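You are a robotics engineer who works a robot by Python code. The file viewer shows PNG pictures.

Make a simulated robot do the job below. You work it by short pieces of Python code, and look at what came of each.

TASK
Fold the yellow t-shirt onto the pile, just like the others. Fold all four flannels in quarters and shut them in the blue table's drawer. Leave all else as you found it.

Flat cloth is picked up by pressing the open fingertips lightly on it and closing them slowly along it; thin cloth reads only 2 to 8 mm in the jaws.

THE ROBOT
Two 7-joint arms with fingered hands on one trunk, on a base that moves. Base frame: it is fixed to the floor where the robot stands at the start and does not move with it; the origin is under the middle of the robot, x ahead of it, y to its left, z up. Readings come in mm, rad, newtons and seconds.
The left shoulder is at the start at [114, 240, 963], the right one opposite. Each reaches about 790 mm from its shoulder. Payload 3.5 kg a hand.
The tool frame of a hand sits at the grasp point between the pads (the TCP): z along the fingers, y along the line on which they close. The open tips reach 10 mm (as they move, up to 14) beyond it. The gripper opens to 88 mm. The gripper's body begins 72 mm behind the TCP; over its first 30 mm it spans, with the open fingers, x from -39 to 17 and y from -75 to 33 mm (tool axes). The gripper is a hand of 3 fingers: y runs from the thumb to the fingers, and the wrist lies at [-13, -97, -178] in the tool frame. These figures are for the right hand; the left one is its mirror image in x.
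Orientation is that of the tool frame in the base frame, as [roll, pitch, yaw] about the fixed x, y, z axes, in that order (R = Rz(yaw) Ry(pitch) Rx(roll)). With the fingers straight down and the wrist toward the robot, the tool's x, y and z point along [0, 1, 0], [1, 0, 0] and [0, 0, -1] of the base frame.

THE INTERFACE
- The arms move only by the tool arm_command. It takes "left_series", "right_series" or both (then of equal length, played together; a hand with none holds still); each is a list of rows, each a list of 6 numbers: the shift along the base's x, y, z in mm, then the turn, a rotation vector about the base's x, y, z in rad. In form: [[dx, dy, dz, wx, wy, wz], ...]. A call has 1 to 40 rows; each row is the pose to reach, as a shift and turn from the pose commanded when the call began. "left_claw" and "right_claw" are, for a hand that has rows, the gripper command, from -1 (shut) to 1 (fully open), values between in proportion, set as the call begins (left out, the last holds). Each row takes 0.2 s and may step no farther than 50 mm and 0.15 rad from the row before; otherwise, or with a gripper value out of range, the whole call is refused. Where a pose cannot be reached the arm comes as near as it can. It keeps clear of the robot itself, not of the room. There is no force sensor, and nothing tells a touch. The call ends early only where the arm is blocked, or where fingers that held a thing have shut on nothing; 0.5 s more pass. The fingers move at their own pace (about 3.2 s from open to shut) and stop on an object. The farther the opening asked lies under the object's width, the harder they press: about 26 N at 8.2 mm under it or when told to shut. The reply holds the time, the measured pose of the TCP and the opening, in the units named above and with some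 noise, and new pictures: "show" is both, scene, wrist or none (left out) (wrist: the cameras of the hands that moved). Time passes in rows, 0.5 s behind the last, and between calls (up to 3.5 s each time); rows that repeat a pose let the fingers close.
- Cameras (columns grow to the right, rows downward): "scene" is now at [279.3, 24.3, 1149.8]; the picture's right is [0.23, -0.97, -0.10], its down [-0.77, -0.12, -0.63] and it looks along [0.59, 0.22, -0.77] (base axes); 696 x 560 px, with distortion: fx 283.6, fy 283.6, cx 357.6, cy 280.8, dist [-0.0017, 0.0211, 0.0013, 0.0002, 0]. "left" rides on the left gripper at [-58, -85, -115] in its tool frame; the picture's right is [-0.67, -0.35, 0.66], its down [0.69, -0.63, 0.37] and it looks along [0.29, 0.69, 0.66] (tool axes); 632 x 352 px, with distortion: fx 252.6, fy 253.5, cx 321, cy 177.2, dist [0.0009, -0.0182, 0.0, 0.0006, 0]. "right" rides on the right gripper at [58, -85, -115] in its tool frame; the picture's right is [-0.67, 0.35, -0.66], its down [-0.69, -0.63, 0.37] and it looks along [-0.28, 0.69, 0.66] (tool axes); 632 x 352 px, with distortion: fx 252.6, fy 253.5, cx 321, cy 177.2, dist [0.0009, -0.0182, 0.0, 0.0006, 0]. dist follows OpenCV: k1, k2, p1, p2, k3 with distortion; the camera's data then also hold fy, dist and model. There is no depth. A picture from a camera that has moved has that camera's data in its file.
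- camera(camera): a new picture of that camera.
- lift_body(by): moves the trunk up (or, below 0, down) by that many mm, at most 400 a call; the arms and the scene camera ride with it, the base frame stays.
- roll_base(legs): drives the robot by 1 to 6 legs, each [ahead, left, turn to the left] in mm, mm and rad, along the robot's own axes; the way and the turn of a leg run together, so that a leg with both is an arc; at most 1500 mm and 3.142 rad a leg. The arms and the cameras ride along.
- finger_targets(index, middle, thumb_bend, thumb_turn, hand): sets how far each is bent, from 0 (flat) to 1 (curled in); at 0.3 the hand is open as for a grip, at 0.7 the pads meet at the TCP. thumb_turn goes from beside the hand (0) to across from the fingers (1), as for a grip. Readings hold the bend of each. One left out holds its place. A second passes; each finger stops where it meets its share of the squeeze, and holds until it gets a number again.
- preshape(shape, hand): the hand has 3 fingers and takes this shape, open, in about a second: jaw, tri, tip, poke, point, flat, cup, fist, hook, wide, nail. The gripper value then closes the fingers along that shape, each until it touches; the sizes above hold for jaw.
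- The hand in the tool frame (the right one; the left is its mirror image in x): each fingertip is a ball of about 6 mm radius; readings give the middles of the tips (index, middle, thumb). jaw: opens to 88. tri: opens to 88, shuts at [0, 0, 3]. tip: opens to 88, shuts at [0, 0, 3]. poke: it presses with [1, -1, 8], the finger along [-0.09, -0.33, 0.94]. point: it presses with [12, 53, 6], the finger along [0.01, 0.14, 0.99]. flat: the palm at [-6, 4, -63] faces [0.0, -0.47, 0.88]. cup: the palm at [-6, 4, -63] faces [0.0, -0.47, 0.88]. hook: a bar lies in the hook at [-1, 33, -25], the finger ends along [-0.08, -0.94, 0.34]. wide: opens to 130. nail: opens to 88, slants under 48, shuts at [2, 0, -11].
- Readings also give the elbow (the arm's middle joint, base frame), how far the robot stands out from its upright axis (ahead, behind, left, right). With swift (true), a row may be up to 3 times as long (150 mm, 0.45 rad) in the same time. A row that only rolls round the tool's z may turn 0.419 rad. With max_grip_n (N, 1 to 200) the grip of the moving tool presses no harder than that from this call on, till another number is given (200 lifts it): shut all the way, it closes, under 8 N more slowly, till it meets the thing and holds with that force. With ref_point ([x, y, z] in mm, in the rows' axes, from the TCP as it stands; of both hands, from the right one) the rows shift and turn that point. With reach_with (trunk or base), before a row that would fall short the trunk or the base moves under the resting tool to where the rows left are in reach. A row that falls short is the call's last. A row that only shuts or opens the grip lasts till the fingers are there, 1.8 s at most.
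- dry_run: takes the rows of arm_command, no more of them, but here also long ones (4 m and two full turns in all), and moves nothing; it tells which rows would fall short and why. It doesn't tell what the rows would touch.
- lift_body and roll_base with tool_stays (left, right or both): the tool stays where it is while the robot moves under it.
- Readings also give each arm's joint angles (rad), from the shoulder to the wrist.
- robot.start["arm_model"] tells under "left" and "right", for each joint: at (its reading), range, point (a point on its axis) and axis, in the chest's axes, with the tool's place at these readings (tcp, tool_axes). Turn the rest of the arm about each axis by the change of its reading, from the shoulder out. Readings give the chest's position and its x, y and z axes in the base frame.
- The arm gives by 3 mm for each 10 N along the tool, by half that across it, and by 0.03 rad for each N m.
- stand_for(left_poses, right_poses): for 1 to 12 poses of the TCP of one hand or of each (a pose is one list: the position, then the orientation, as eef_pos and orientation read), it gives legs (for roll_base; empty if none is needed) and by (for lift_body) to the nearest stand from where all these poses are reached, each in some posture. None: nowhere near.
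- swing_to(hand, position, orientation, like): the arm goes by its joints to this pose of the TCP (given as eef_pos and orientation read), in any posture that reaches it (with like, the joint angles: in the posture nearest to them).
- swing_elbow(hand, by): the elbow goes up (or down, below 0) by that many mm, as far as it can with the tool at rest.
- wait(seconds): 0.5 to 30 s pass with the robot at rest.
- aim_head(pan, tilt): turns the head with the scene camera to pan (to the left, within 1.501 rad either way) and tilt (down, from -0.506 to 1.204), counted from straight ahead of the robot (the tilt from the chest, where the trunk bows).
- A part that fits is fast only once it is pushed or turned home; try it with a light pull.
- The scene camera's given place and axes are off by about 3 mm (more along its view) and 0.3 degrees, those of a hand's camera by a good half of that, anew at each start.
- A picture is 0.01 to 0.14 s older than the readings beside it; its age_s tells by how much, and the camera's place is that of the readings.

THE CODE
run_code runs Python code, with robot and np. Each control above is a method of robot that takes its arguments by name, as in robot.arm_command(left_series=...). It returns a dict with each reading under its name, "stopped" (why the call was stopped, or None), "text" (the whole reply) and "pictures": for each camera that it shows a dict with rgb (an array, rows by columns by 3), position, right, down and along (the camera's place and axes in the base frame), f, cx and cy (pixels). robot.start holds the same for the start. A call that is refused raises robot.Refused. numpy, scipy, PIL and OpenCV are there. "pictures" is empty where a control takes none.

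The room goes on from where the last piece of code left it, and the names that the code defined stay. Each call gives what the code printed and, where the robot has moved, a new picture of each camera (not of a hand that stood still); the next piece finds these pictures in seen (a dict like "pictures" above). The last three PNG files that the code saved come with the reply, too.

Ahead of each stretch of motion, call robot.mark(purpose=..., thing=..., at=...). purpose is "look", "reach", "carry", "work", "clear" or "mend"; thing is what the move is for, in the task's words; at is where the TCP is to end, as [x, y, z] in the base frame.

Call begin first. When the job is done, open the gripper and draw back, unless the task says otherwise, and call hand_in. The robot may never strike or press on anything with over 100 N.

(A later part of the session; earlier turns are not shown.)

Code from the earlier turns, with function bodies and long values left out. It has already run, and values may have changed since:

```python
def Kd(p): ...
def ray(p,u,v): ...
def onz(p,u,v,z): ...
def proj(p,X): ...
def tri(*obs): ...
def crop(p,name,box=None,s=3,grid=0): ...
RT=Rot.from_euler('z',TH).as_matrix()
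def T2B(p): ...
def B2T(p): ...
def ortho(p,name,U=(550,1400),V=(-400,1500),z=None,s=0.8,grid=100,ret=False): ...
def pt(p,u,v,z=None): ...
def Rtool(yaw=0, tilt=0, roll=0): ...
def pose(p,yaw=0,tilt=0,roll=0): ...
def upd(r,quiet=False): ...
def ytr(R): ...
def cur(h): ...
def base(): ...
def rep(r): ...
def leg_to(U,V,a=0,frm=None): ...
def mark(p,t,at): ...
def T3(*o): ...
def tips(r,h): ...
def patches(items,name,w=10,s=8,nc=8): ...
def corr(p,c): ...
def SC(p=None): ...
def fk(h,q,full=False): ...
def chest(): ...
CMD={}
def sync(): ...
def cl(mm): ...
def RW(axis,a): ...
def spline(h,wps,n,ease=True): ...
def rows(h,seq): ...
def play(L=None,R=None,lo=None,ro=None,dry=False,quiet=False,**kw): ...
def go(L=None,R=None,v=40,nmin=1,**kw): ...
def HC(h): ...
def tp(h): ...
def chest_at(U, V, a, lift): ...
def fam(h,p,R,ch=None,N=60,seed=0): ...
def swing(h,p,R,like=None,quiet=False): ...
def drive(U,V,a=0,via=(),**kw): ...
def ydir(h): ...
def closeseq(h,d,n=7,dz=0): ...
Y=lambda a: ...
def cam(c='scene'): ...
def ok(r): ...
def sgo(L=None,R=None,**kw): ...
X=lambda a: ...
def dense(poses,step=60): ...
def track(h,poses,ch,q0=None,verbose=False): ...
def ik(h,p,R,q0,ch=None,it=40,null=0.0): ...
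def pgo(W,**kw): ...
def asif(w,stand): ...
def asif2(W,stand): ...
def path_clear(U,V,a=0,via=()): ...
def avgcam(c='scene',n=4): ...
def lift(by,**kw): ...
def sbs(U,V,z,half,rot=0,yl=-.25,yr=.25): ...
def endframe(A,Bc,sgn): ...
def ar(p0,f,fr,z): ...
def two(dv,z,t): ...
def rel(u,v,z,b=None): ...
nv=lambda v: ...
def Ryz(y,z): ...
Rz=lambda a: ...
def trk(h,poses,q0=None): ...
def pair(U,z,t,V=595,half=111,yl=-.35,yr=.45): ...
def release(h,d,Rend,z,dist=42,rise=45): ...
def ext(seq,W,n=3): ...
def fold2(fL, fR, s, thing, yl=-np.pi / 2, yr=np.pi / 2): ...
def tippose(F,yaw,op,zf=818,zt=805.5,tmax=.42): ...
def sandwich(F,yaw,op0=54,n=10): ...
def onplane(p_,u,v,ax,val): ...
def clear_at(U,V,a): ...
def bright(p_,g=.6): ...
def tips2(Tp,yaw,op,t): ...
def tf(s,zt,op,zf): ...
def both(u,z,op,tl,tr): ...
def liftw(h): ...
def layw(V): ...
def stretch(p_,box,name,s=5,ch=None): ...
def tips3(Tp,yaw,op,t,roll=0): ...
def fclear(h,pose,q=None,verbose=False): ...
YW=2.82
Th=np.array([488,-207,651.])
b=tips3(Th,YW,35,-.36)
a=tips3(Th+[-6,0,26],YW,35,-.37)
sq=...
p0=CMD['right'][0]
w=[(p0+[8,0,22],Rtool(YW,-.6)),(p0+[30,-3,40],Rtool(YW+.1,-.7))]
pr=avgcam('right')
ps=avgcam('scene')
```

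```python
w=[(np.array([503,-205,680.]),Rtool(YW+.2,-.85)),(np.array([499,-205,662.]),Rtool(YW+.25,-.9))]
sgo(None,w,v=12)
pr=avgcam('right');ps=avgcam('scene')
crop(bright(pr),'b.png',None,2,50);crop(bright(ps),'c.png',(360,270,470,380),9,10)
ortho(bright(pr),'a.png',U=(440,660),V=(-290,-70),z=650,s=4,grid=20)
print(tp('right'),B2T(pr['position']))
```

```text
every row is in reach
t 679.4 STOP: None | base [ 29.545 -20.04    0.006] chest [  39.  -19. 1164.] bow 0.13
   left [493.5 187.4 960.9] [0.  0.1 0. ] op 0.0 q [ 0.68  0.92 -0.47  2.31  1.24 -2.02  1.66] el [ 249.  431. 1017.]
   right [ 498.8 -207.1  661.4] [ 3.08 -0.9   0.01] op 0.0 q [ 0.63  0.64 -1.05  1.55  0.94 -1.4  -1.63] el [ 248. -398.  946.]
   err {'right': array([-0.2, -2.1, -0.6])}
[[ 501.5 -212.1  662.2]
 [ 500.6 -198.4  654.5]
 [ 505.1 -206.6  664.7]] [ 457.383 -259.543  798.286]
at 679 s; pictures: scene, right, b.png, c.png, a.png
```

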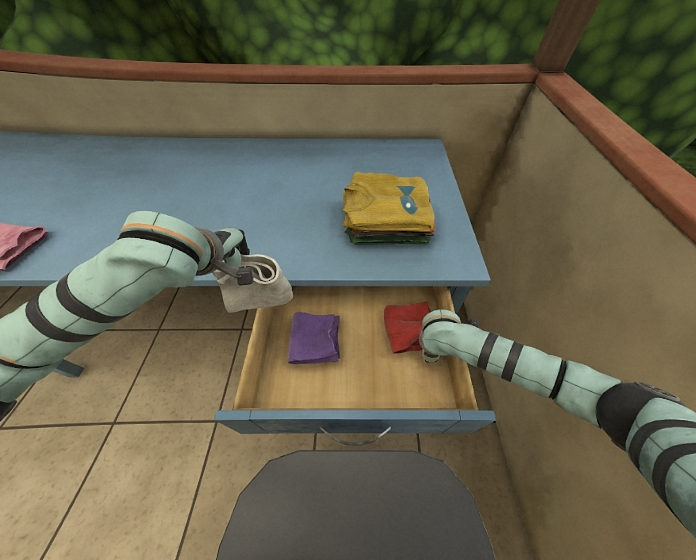

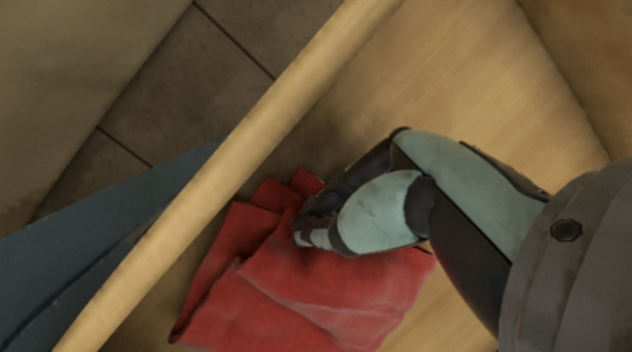

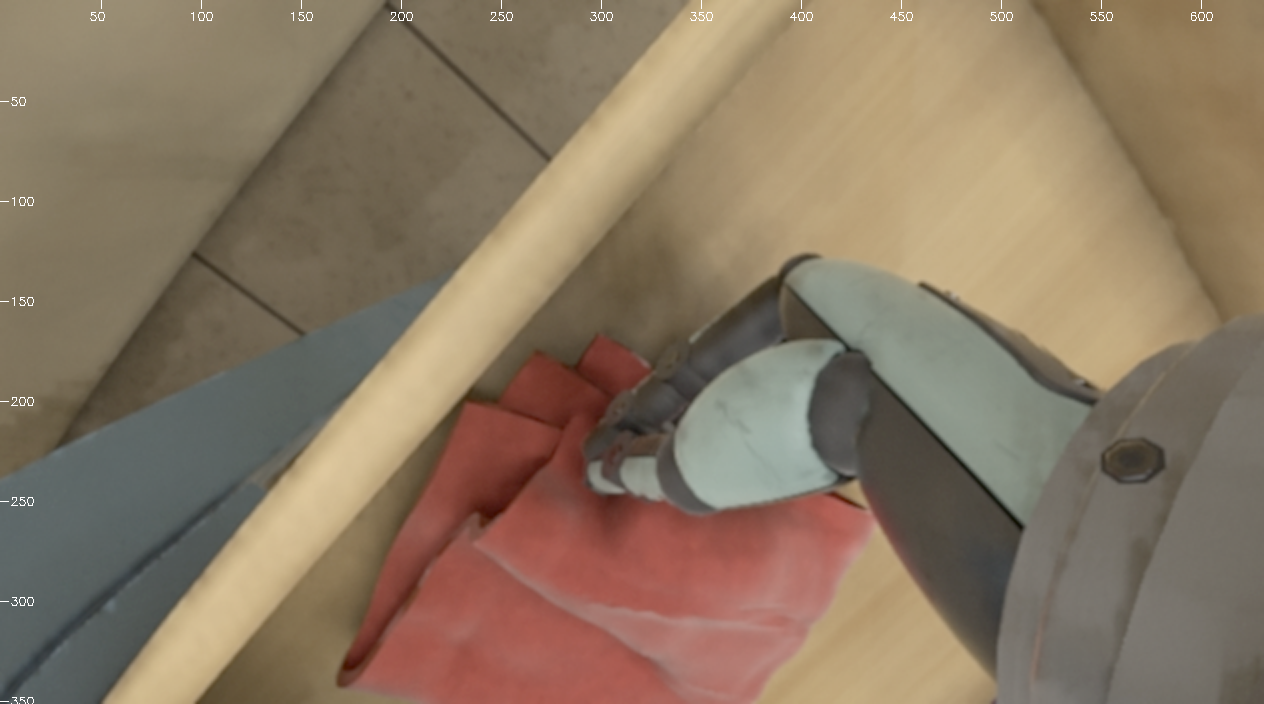

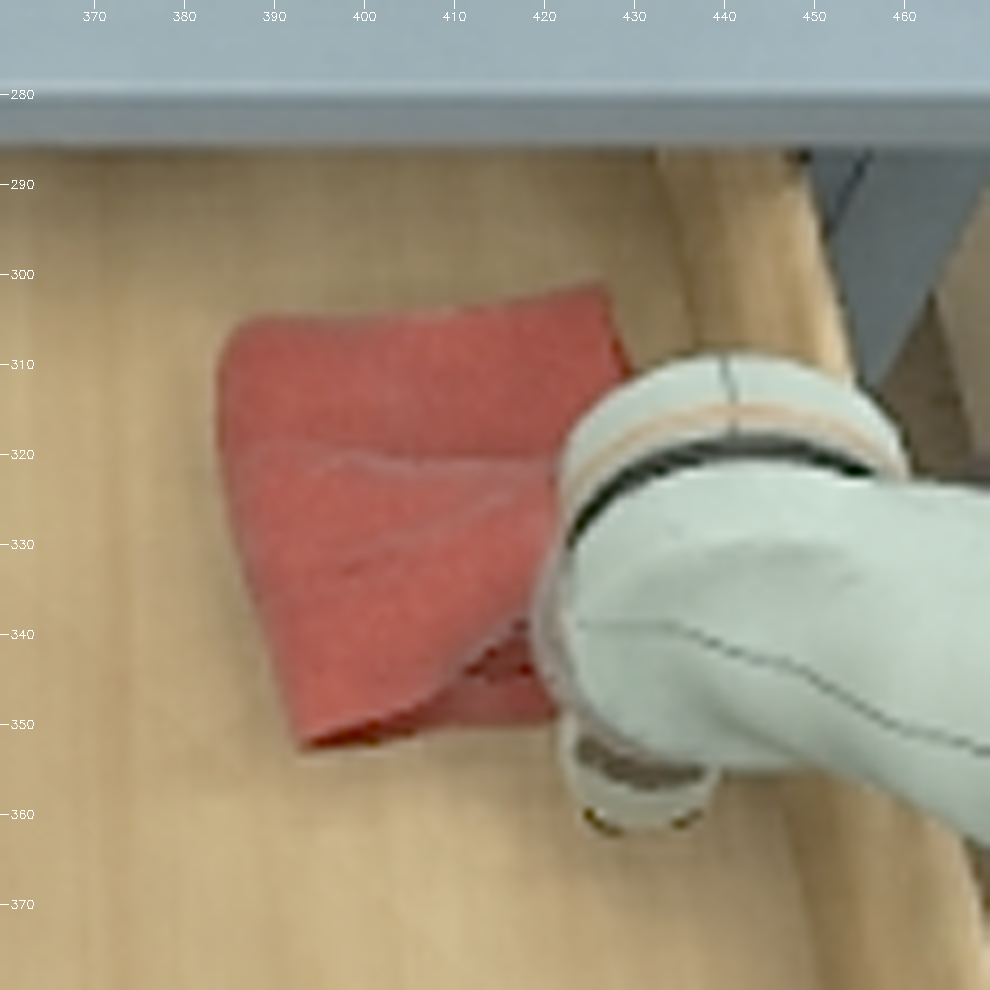

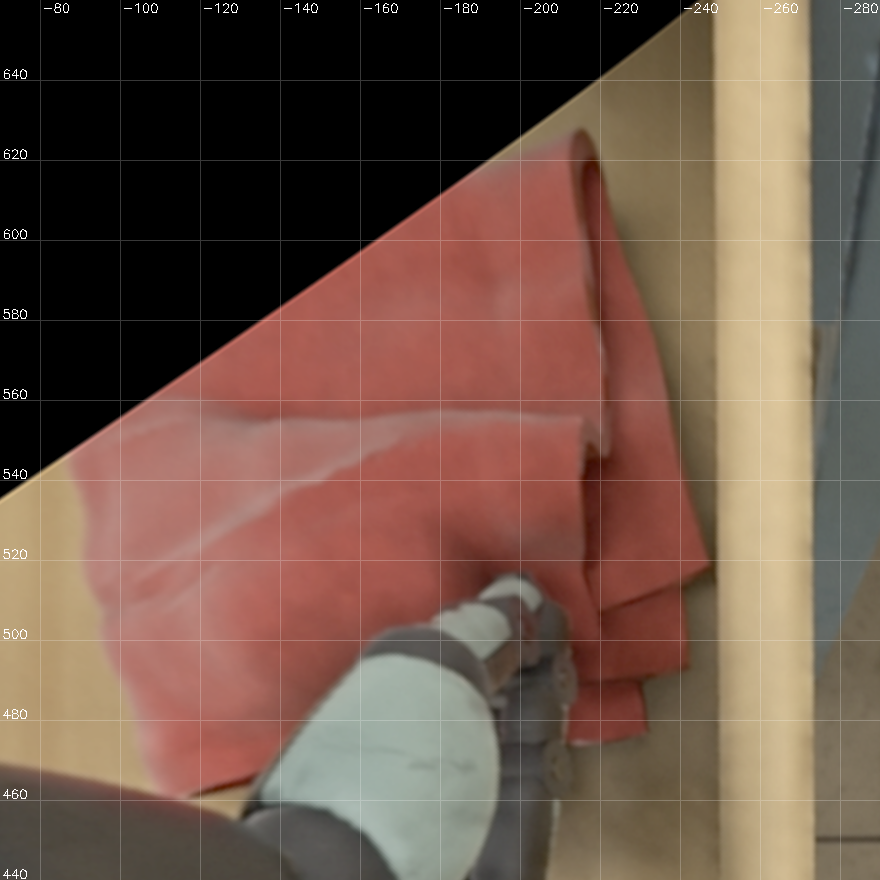

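```python
Y2=YW+.25
sq=[tips3([507,-204.5,z],Y2,op,t) for z,op,t in[(663,3,-.78),(661,8,-.64),(659,13,-.5),(658,18,-.4),(658,24,-.35),(658,28,-.33),(658,28,-.33),(668,28,-.4)]]
mark('clear','red flannel',sq[-1][0])
if ok(play(None,sq,dry=True)): play(None,sq,ro=28)
Th=np.array([520,-193,655.])
a=tips3(Th+[-3,0,30],0,6,0.05)
w=[(np.array([478,-192,700.]),Rtool(2.5,-.45)),(np.array([475,-180,712.]),Rtool(1.5,-.45)),(np.array([495,-185,708.]),Rtool(.6,-.2)),a]
mark('work','red flannel',a[0])
sgo(None,w,v=42,ro=8)
pr=avgcam('right');ps=avgcam('scene')
crop(bright(pr),'b.png',None,2,50);crop(bright(ps),'c.png',(360,270,470,380),9,10)
ortho(bright(pr),'a.png',U=(440,680),V=(-290,-70),z=650,s=4,grid=20)
print(tp('right'),B2T(pr['position']))
```

```text
every row is in reach
t 681.5 STOP: None | base [ 29.45  -20.009   0.006] chest [  40.  -19. 1164.] bow 0.13
   left [493.4 187.3 961. ] [0.  0.1 0. ] op 0.0 q [ 0.68  0.92 -0.47  2.31  1.24 -2.02  1.66] el [ 249.  431. 1018.]
   right [ 486.4 -205.1  662.8] [ 3.07 -0.4   0.  ] op 20.2 q [ 0.81  0.56 -1.02  1.23  1.63 -1.73 -1.81] el [ 296. -364.  968.]
   err {'right': array([-0.6, -2. ,  0. ])}
every row is in reach
t 687.2 STOP: None | base [ 29.545 -20.04    0.006] chest [  39.  -19. 1163.] bow 0.13
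   left [493.5 187.4 960.9] [0.  0.1 0. ] op 0.0 q [ 0.68  0.92 -0.47  2.31  1.24 -2.02  1.66] el [ 250.  431. 1017.]
   right [ 526.1 -195.4  688. ] [-0.    0.05  0.01] op 9.0 q [ 0.35  0.44 -0.56  1.6   0.35 -1.18  1.09] el [ 179. -365.  893.]
   err {'right': array([-0.2, -2.4, -0.5])}
[[ 536.  -190.2  685.7]
 [ 536.2 -204.1  685.6]
 [ 515.5 -195.6  685.6]] [ 435.912 -138.734  797.886]
at 687 s; pictures: scene, right, b.png, c.png, a.png
```

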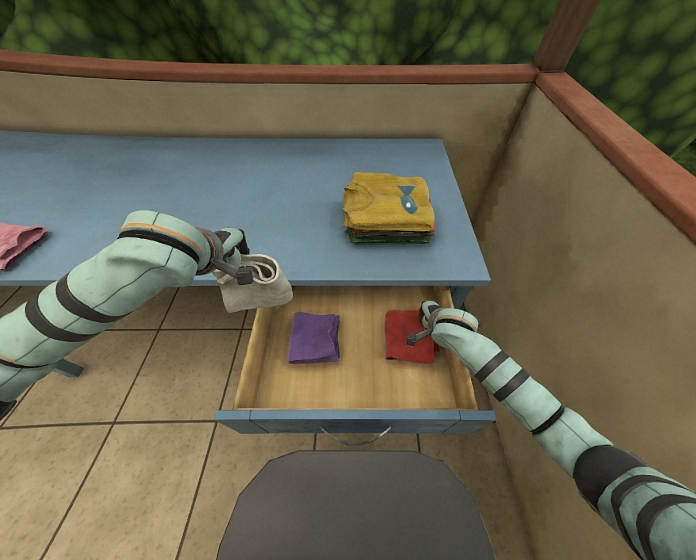

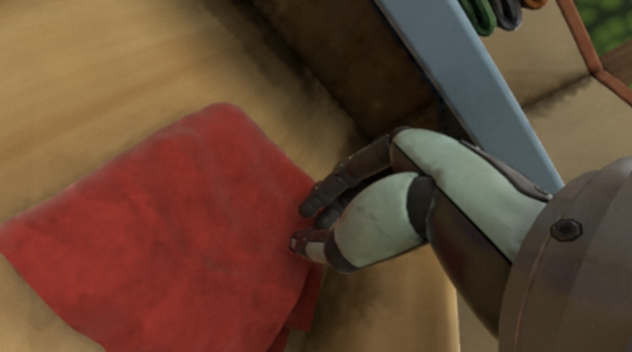

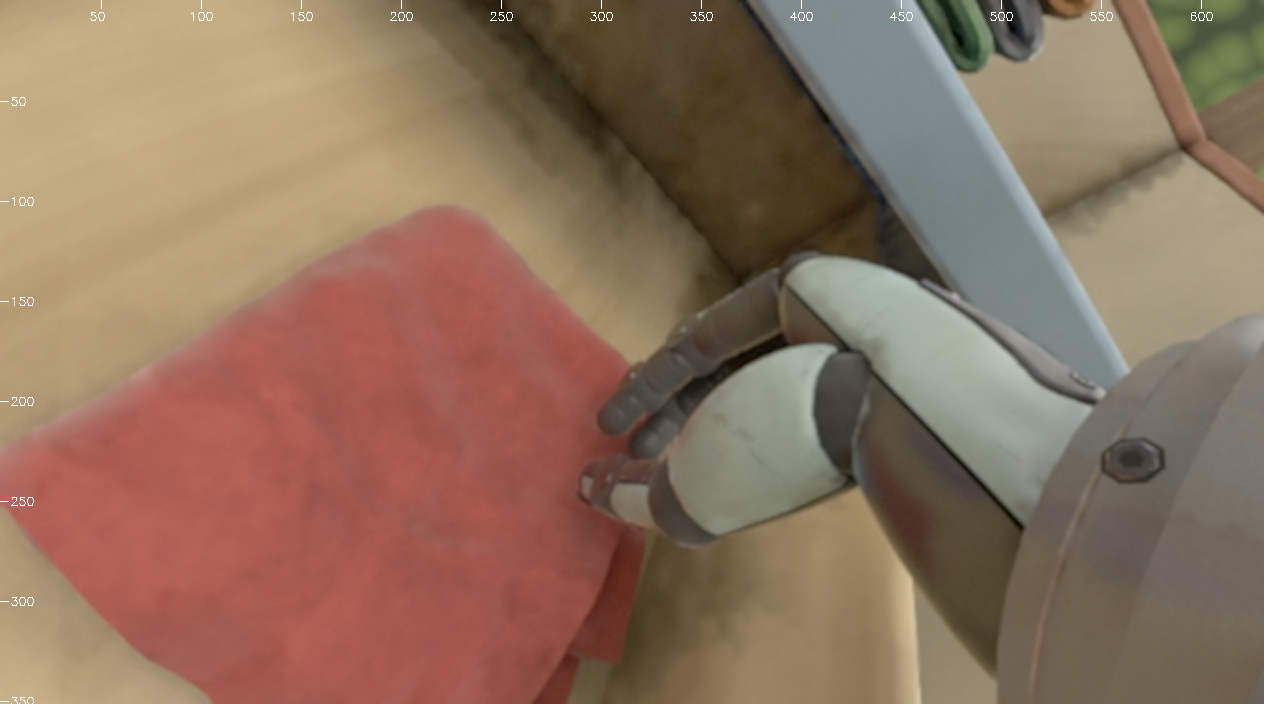

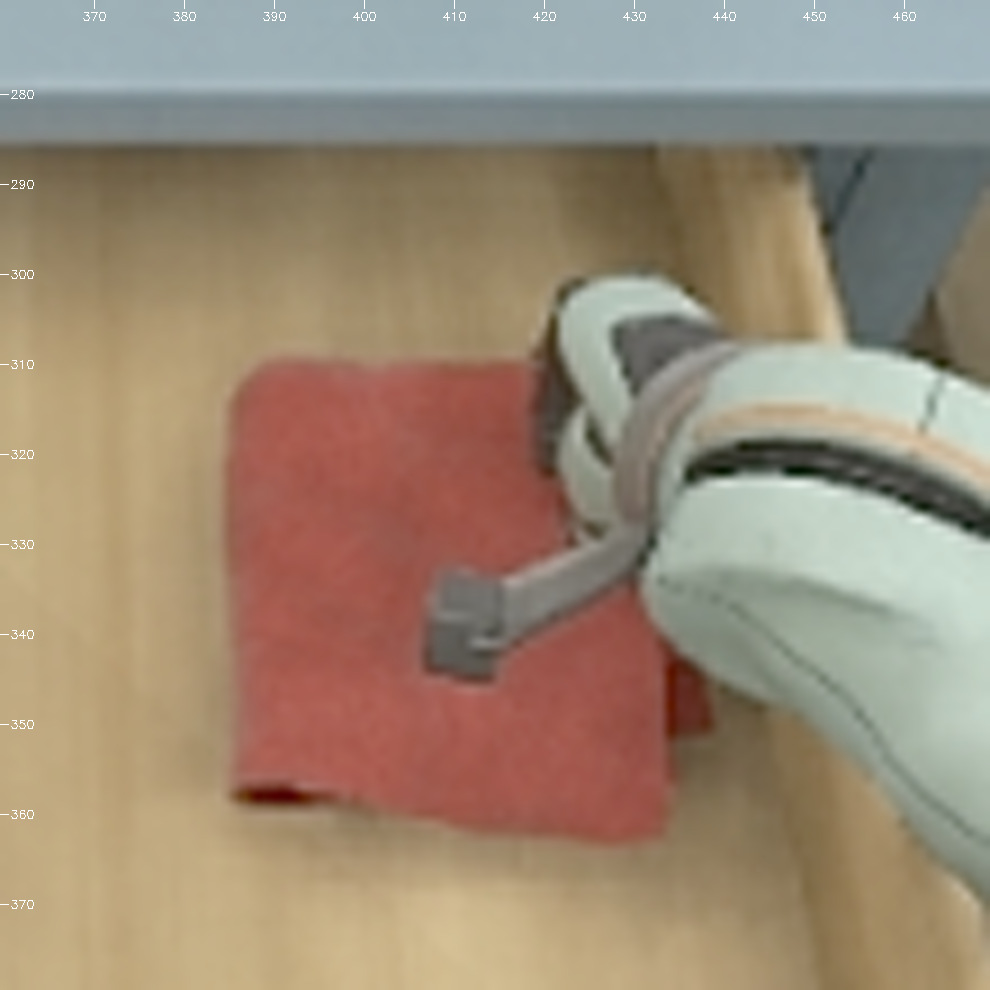

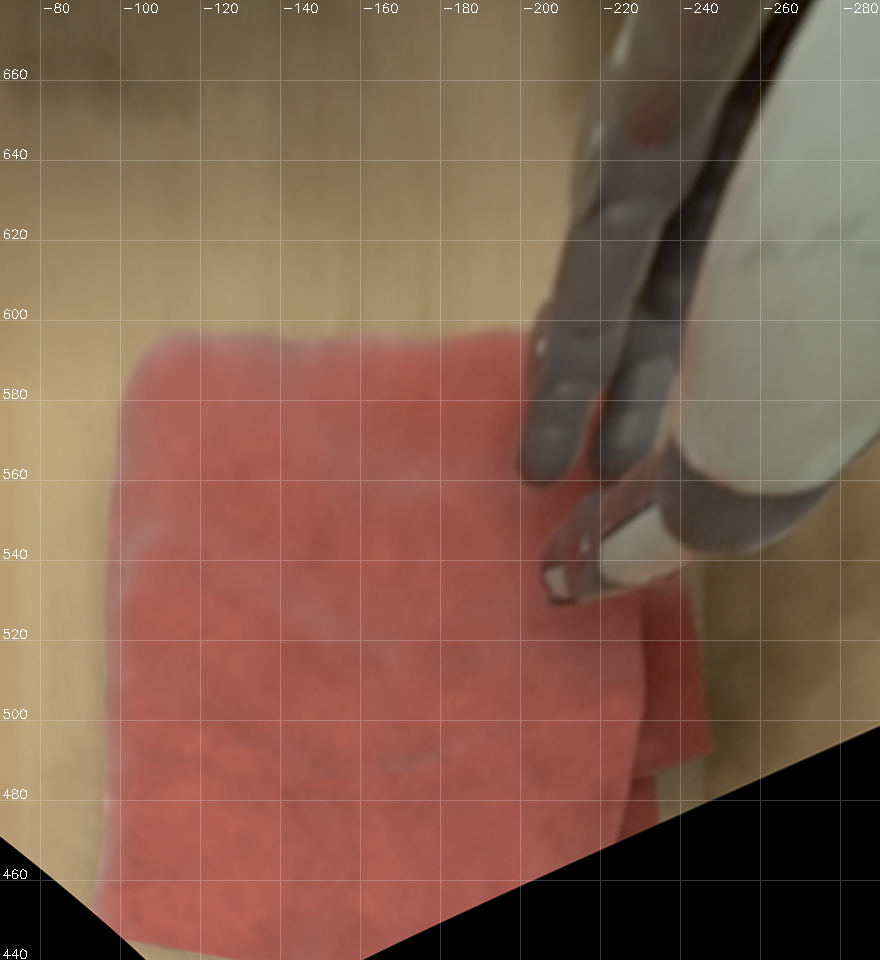

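```python
def pose_tf(Tt,Tf,roll=0):
    Tt=np.array(Tt,float);Tf=np.array(Tf,float);d=Tf-Tt
    R_=Rtool(np.arctan2(d[1],d[0]),np.arctan2(d[2],np.hypot(*d[:2])),roll); T=RT.T@R_
    return (Tt+Tf)/2-T[:,2]*3.5,R_
V=-196
a=pose_tf([503,V,678],[562,V,677]); b=pose_tf([503,V,657.5],[562,V,655.5])
sq=spline('right',[a],7)+spline('right',[a,b],8)[-5:]
sq=[(CMD['right'][0]+(a[0]-CMD['right'][0])*(i+1)/7,a[1]) for i in range(7)]+[(a[0]+(b[0]-a[0])*f,b[1]) for f in(.4,.75,1)]
mark('work','red flannel',b[0])
play(None,sq,ro=46); print(tp('right'))
pr0=avgcam('right')
crop(bright(pr0),'a.png',None,2,50)
```

```text
t 689.7 STOP: None | base [ 29.545 -20.04    0.006] chest [  39.  -19. 1163.] bow 0.13
   left [493.5 187.5 960.9] [0.  0.1 0. ] op 0.0 q [ 0.68  0.92 -0.47  2.31  1.24 -2.02  1.66] el [ 250.  431. 1017.]
   right [ 532.5 -198.4  659.8] [ 0.   -0.03  0.  ] op 44.3 q [ 0.41  0.42 -0.57  1.45  0.42 -1.14  1.03] el [ 196. -356.  896.]
   err {'right': array([-0.1, -2.4, -0.2])}
[[ 561.8 -193.2  656. ]
 [ 561.4 -207.5  655.7]
 [ 504.  -198.3  659.1]]
at 690 s; pictures: scene, right, a.png
```

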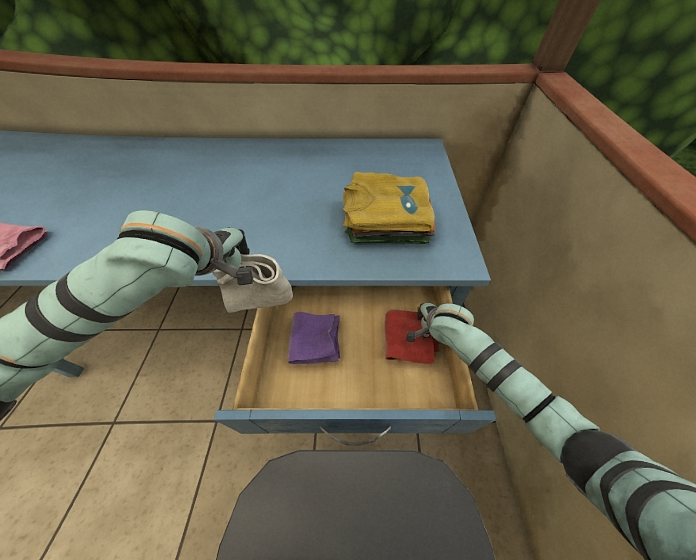

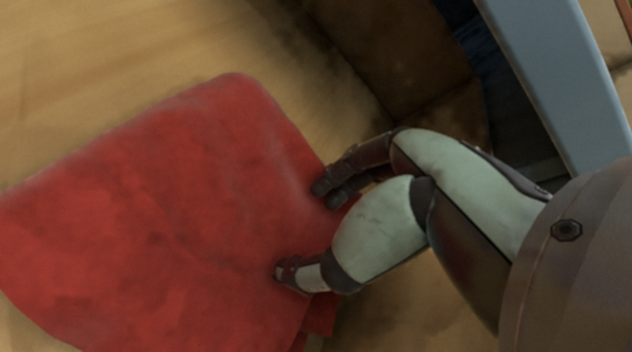

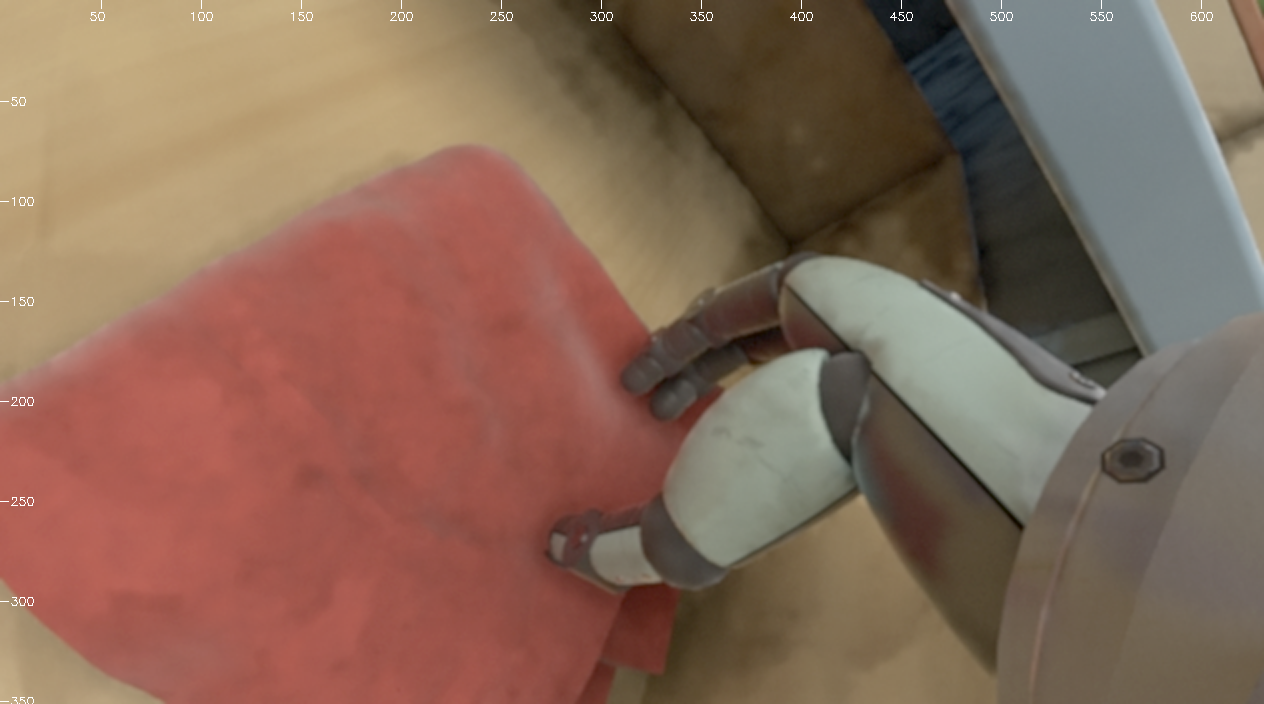

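```python
sq=[pose_tf([u,V,656.3],[562,V,654.3]) for u in(505,510.5,516,521.5,527,532,535,535)]
play(None,sq,ro=13); print(tp('right'))
pr=avgcam('right');ps=avgcam('scene')
crop(bright(pr),'b.png',None,2,50);crop(bright(ps),'c.png',(360,270,470,380),9,10)
```

```text
t 691.7 STOP: None | base [ 29.545 -20.04    0.006] chest [  39.  -19. 1163.] bow 0.13
   left [493.3 187.7 960.9] [0.  0.1 0. ] op 0.0 q [ 0.68  0.92 -0.47  2.31  1.24 -2.02  1.66] el [ 250.  431. 1017.]
   right [ 548.8 -198.1  659.2] [ 0.   -0.07  0.  ] op 10.8 q [ 0.48  0.4  -0.57  1.36  0.49 -1.15  1.  ] el [ 217. -347.  903.]
   err {'right': array([ 0.1, -2.1,  0.4])}
[[ 557.9 -193.5  656.4]
 [ 559.8 -209.3  656.4]
 [ 540.8 -197.   657.4]]
at 692 s; pictures: scene, right, b.png, c.png
```

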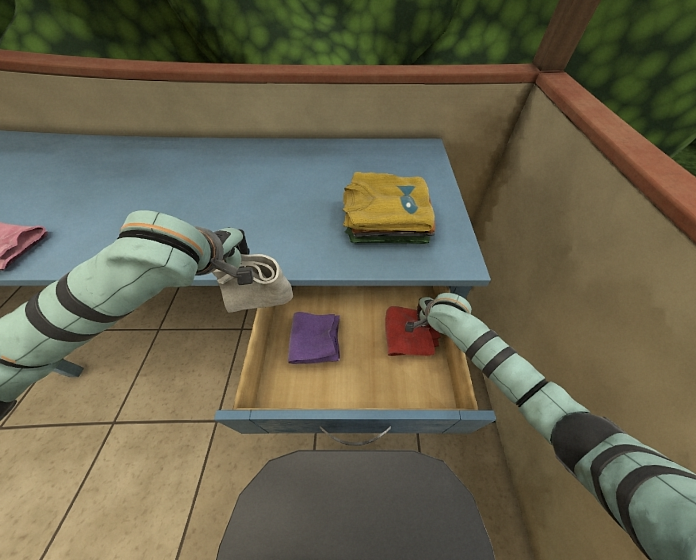

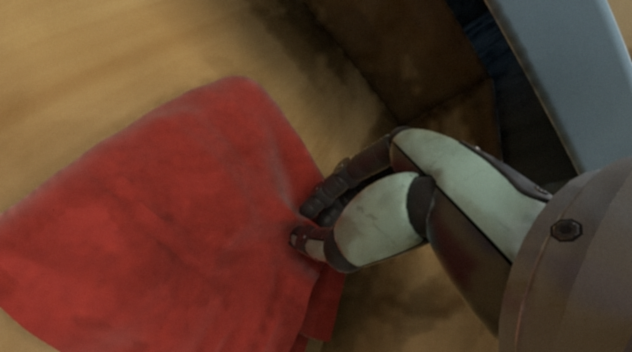

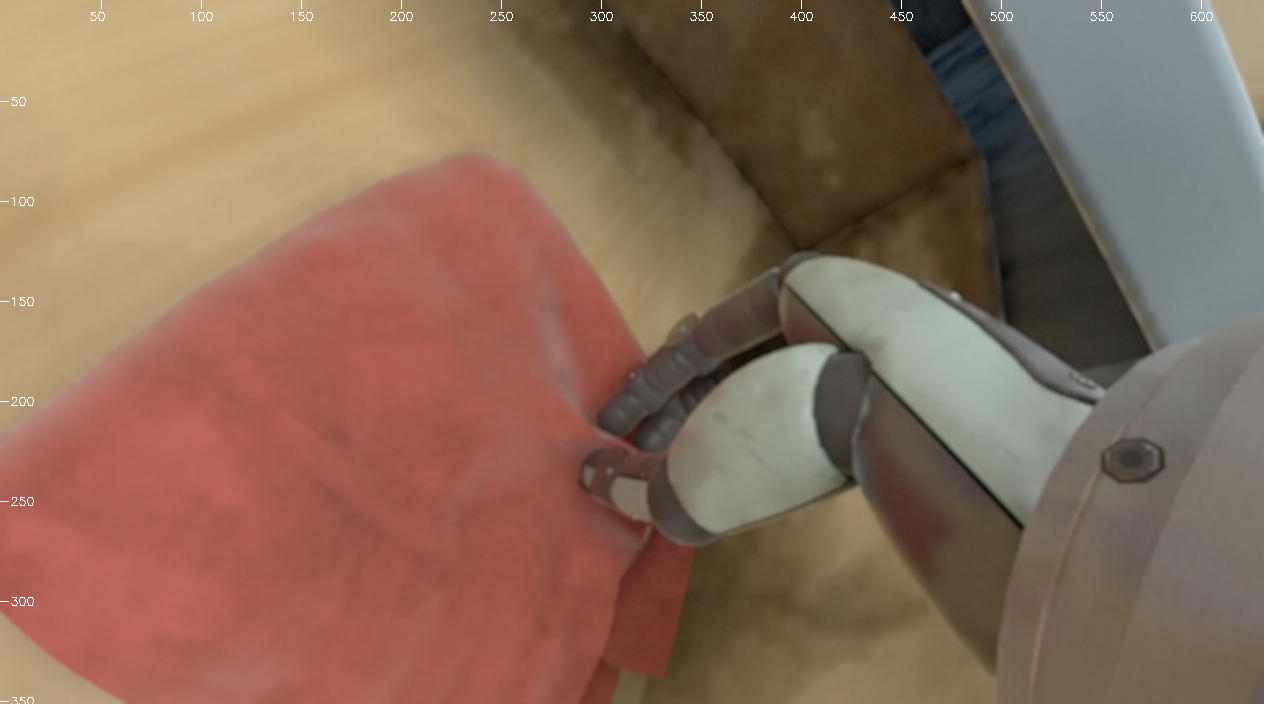

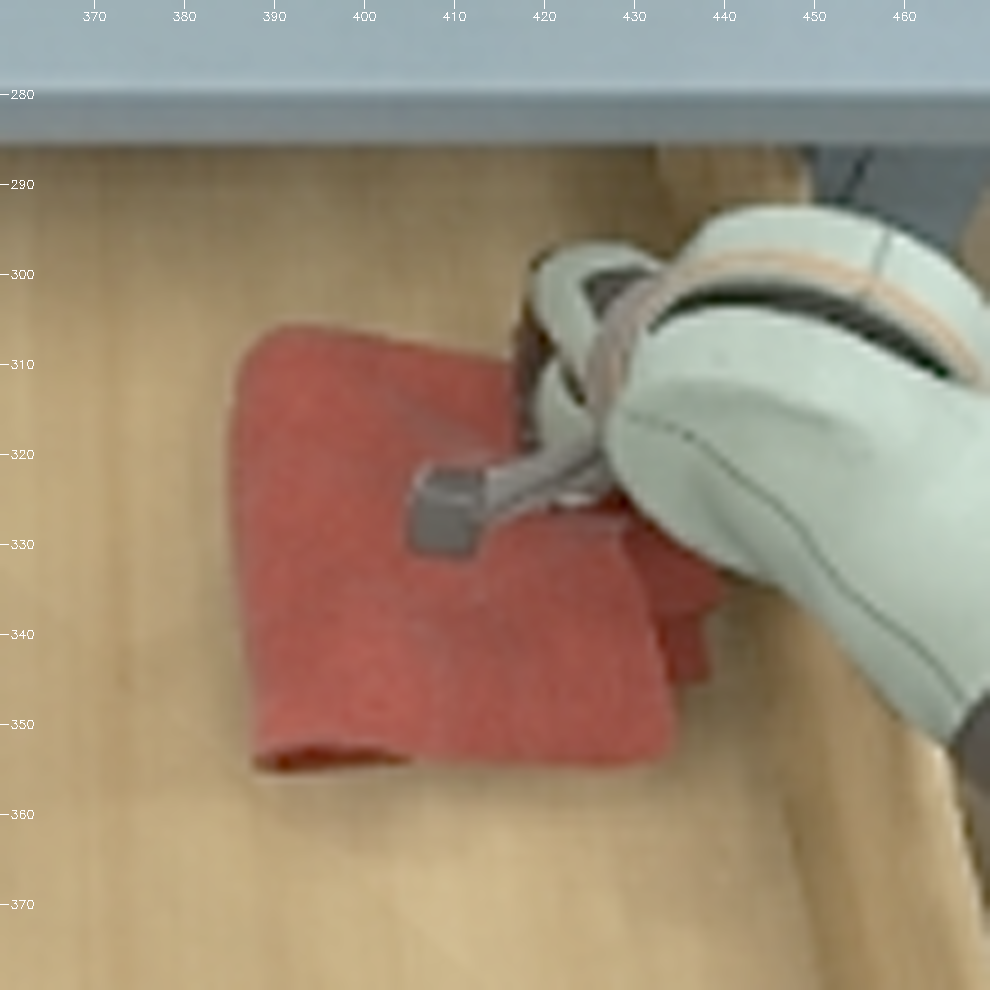

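```python
w=[(np.array([528,V,658.]),Rtool(0,0)),(np.array([530,V,676.]),Rtool(0,.1)),(np.array([545,V,682.]),Rtool(0.05,.22)),(np.array([559,V,678.]),Rtool(0.1,.28))]
sgo(None,w,v=12,ro=3,max_grip_n=8)
pr=avgcam('right');ps=avgcam('scene')
crop(bright(pr),'b.png',None,2,50);crop(bright(ps),'c.png',(360,270,470,380),9,10)
ortho(bright(pr),'a.png',U=(420,660),V=(-290,-70),z=642,s=4,grid=20); print(tp('right'))
```

```text
every row is in reach
t 694.8 STOP: None | base [ 29.545 -20.04    0.006] chest [  39.  -19. 1163.] bow 0.13
   left [493.4 187.3 960.9] [0.  0.1 0. ] op 0.0 q [ 0.68  0.92 -0.47  2.31  1.24 -2.02  1.66] el [ 250.  431. 1017.]
   right [ 558.8 -198.2  677.9] [0.1  0.28 0.01] op 5.0 q [ 0.35  0.46 -0.59  1.47  0.04 -0.76  1.06] el [ 176. -369.  894.]
   err {'right': array([-0.2, -2.2, -0.1])}
[[ 566.9 -192.3  676.5]
 [ 568.3 -206.6  677.5]
 [ 553.1 -197.2  673.9]]
at 695 s; pictures: scene, right, b.png, c.png, a.png
```

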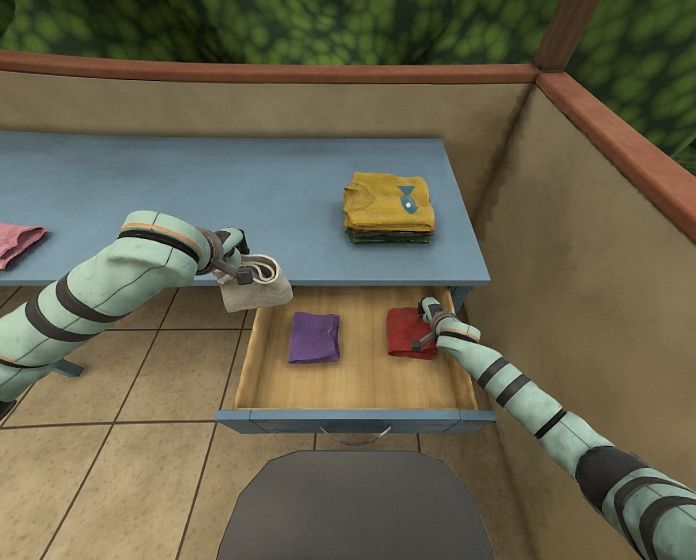

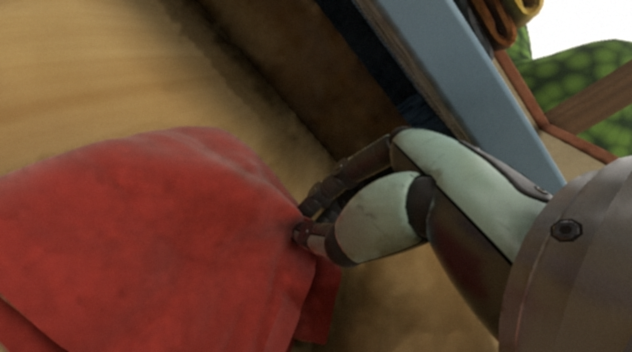

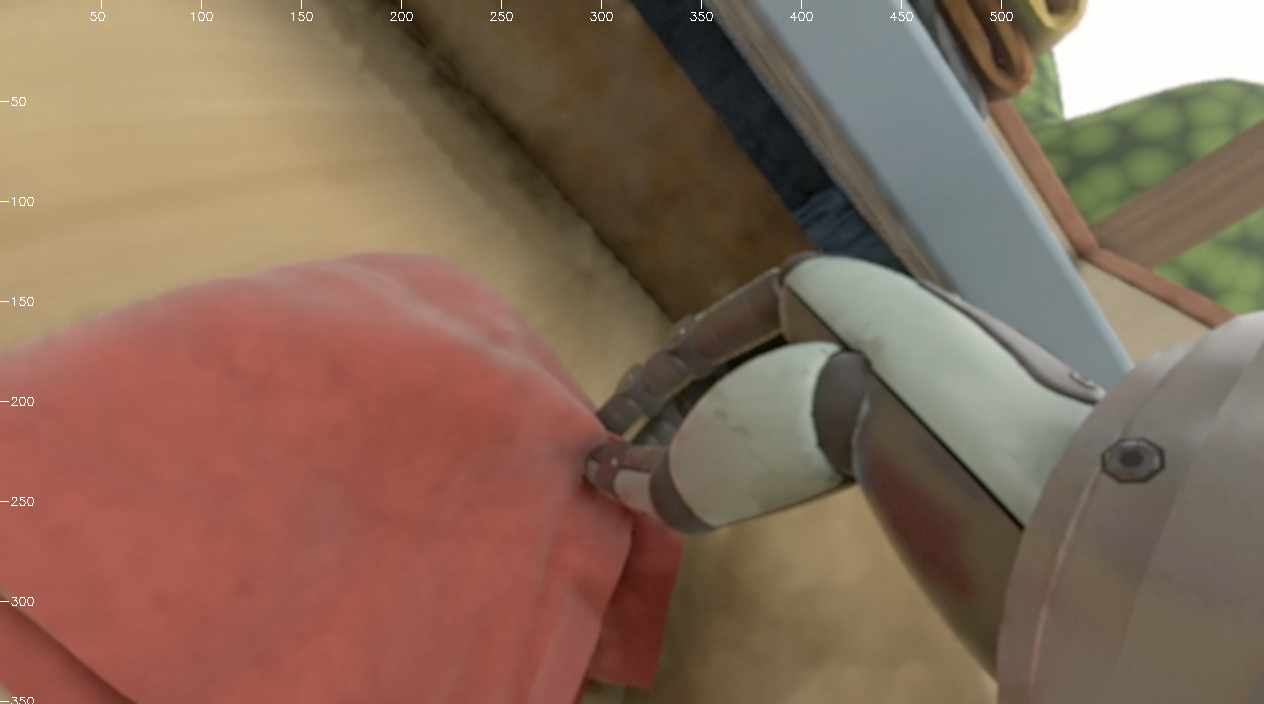

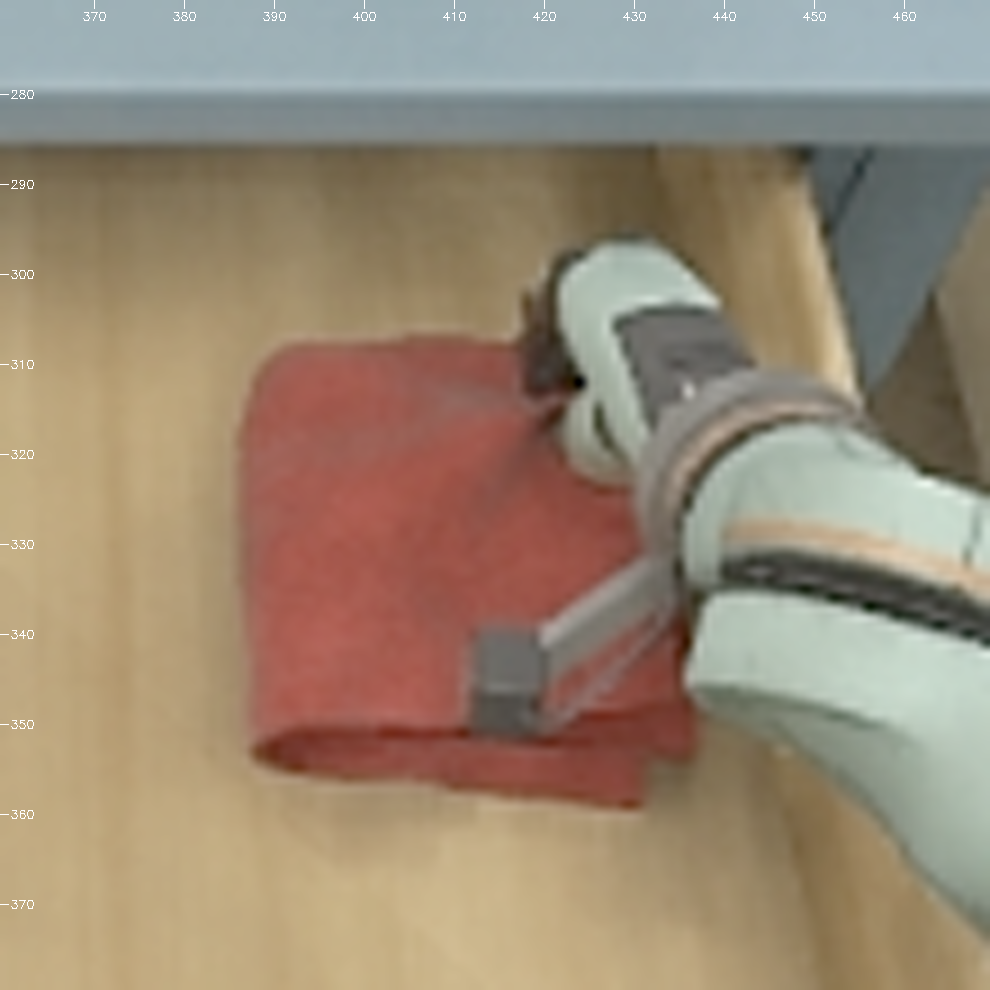

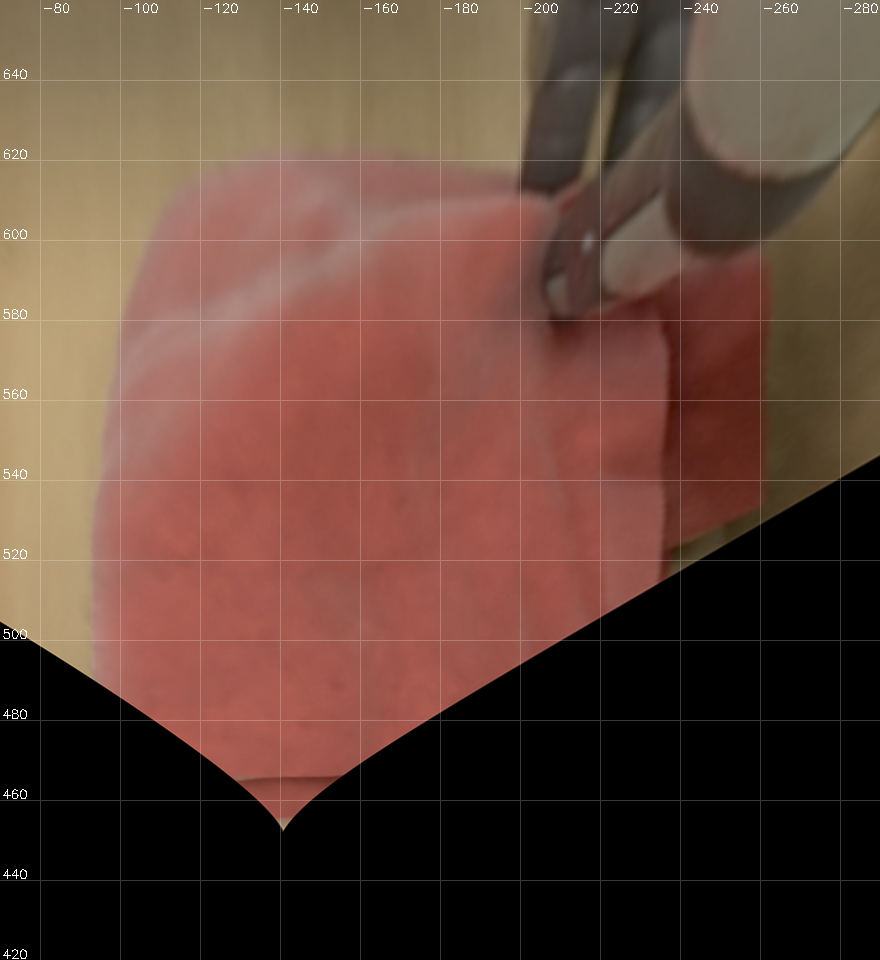

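```python
w=[(np.array([541,V,676.]),Rtool(0.05,.15)),(np.array([538,V,659.]),Rtool(0.05,.05)),(np.array([543,-160,658.5]),Rtool(0.08,.05))]
sgo(None,w,v=12)
sq=[pose_tf([535,-160.5,655],[535+d,-160.5+d*.08,655+d*.05]) for d in(16,18,23,28,34,39,45,50,55,58,58)]
play(None,sq,ro=46)
p0=CMD['right'][0]
sgo(None,[(p0+[-2,0,14],Rtool(.1,.2)),(np.array([545,-172,684.]),Rtool(.2,.15))],v=12)
pr=avgcam('right');ps=avgcam('scene')
crop(bright(pr),'b.png',None,2,50);crop(bright(ps),'c.png',(350,270,460,380),9,10)
ortho(bright(pr),'a.png',U=(420,660),V=(-270,-50),z=650,s=4,grid=20); print(tp('right'))
```

```text
every row is in reach
t 697.5 STOP: None | base [ 29.545 -20.04    0.006] chest [  39.  -19. 1163.] bow 0.13
   left [493.5 187.4 960.8] [0.  0.1 0. ] op 0.0 q [ 0.68  0.92 -0.47  2.31  1.24 -2.02  1.66] el [ 250.  431. 1017.]
   right [ 542.8 -162.6  658.7] [0.08 0.05 0.  ] op 0.0 q [ 0.44  0.37 -0.63  1.41  0.3  -1.04  1.03] el [ 203. -341.  894.]
   err {'right': array([-0.2, -2.6,  0.2])}
t 700.4 STOP: None | base [ 29.545 -20.04    0.006] chest [  39.  -19. 1163.] bow 0.13
   left [493.5 187.6 960.8] [0.  0.1 0. ] op 0.0 q [ 0.68  0.92 -0.47  2.31  1.24 -2.02  1.66] el [ 250.  431. 1017.]
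   right [ 563.1 -160.7  660.2] [0.08 0.05 0.  ] op 31.3 q [ 0.5   0.35 -0.63  1.32  0.32 -1.01  1.01] el [ 221. -333.  900.]
   err {'right': array([-0.7, -2.5,  0.3])}
every row is in reach
t 702.5 STOP: None | base [ 29.545 -20.04    0.006] chest [  39.  -19. 1164.] bow 0.12
   left [493.5 187.3 960.9] [0.  0.1 0. ] op 0.0 q [ 0.68  0.92 -0.47  2.31  1.24 -2.02  1.66] el [ 249.  431. 1018.]
   right [ 545.  -174.6  683.7] [0.2  0.15 0.  ] op 45.4 q [ 0.42  0.51 -0.69  1.52  0.31 -0.9   0.96] el [ 199. -378.  907.]
   err {'right': array([ 0. , -2.6, -0.3])}
[[ 571.7 -163.7  685.3]
 [ 575.2 -177.5  684.8]
 [ 516.7 -180.5  676.2]]
at 703 s; pictures: scene, right, b.png, c.png, a.png
```

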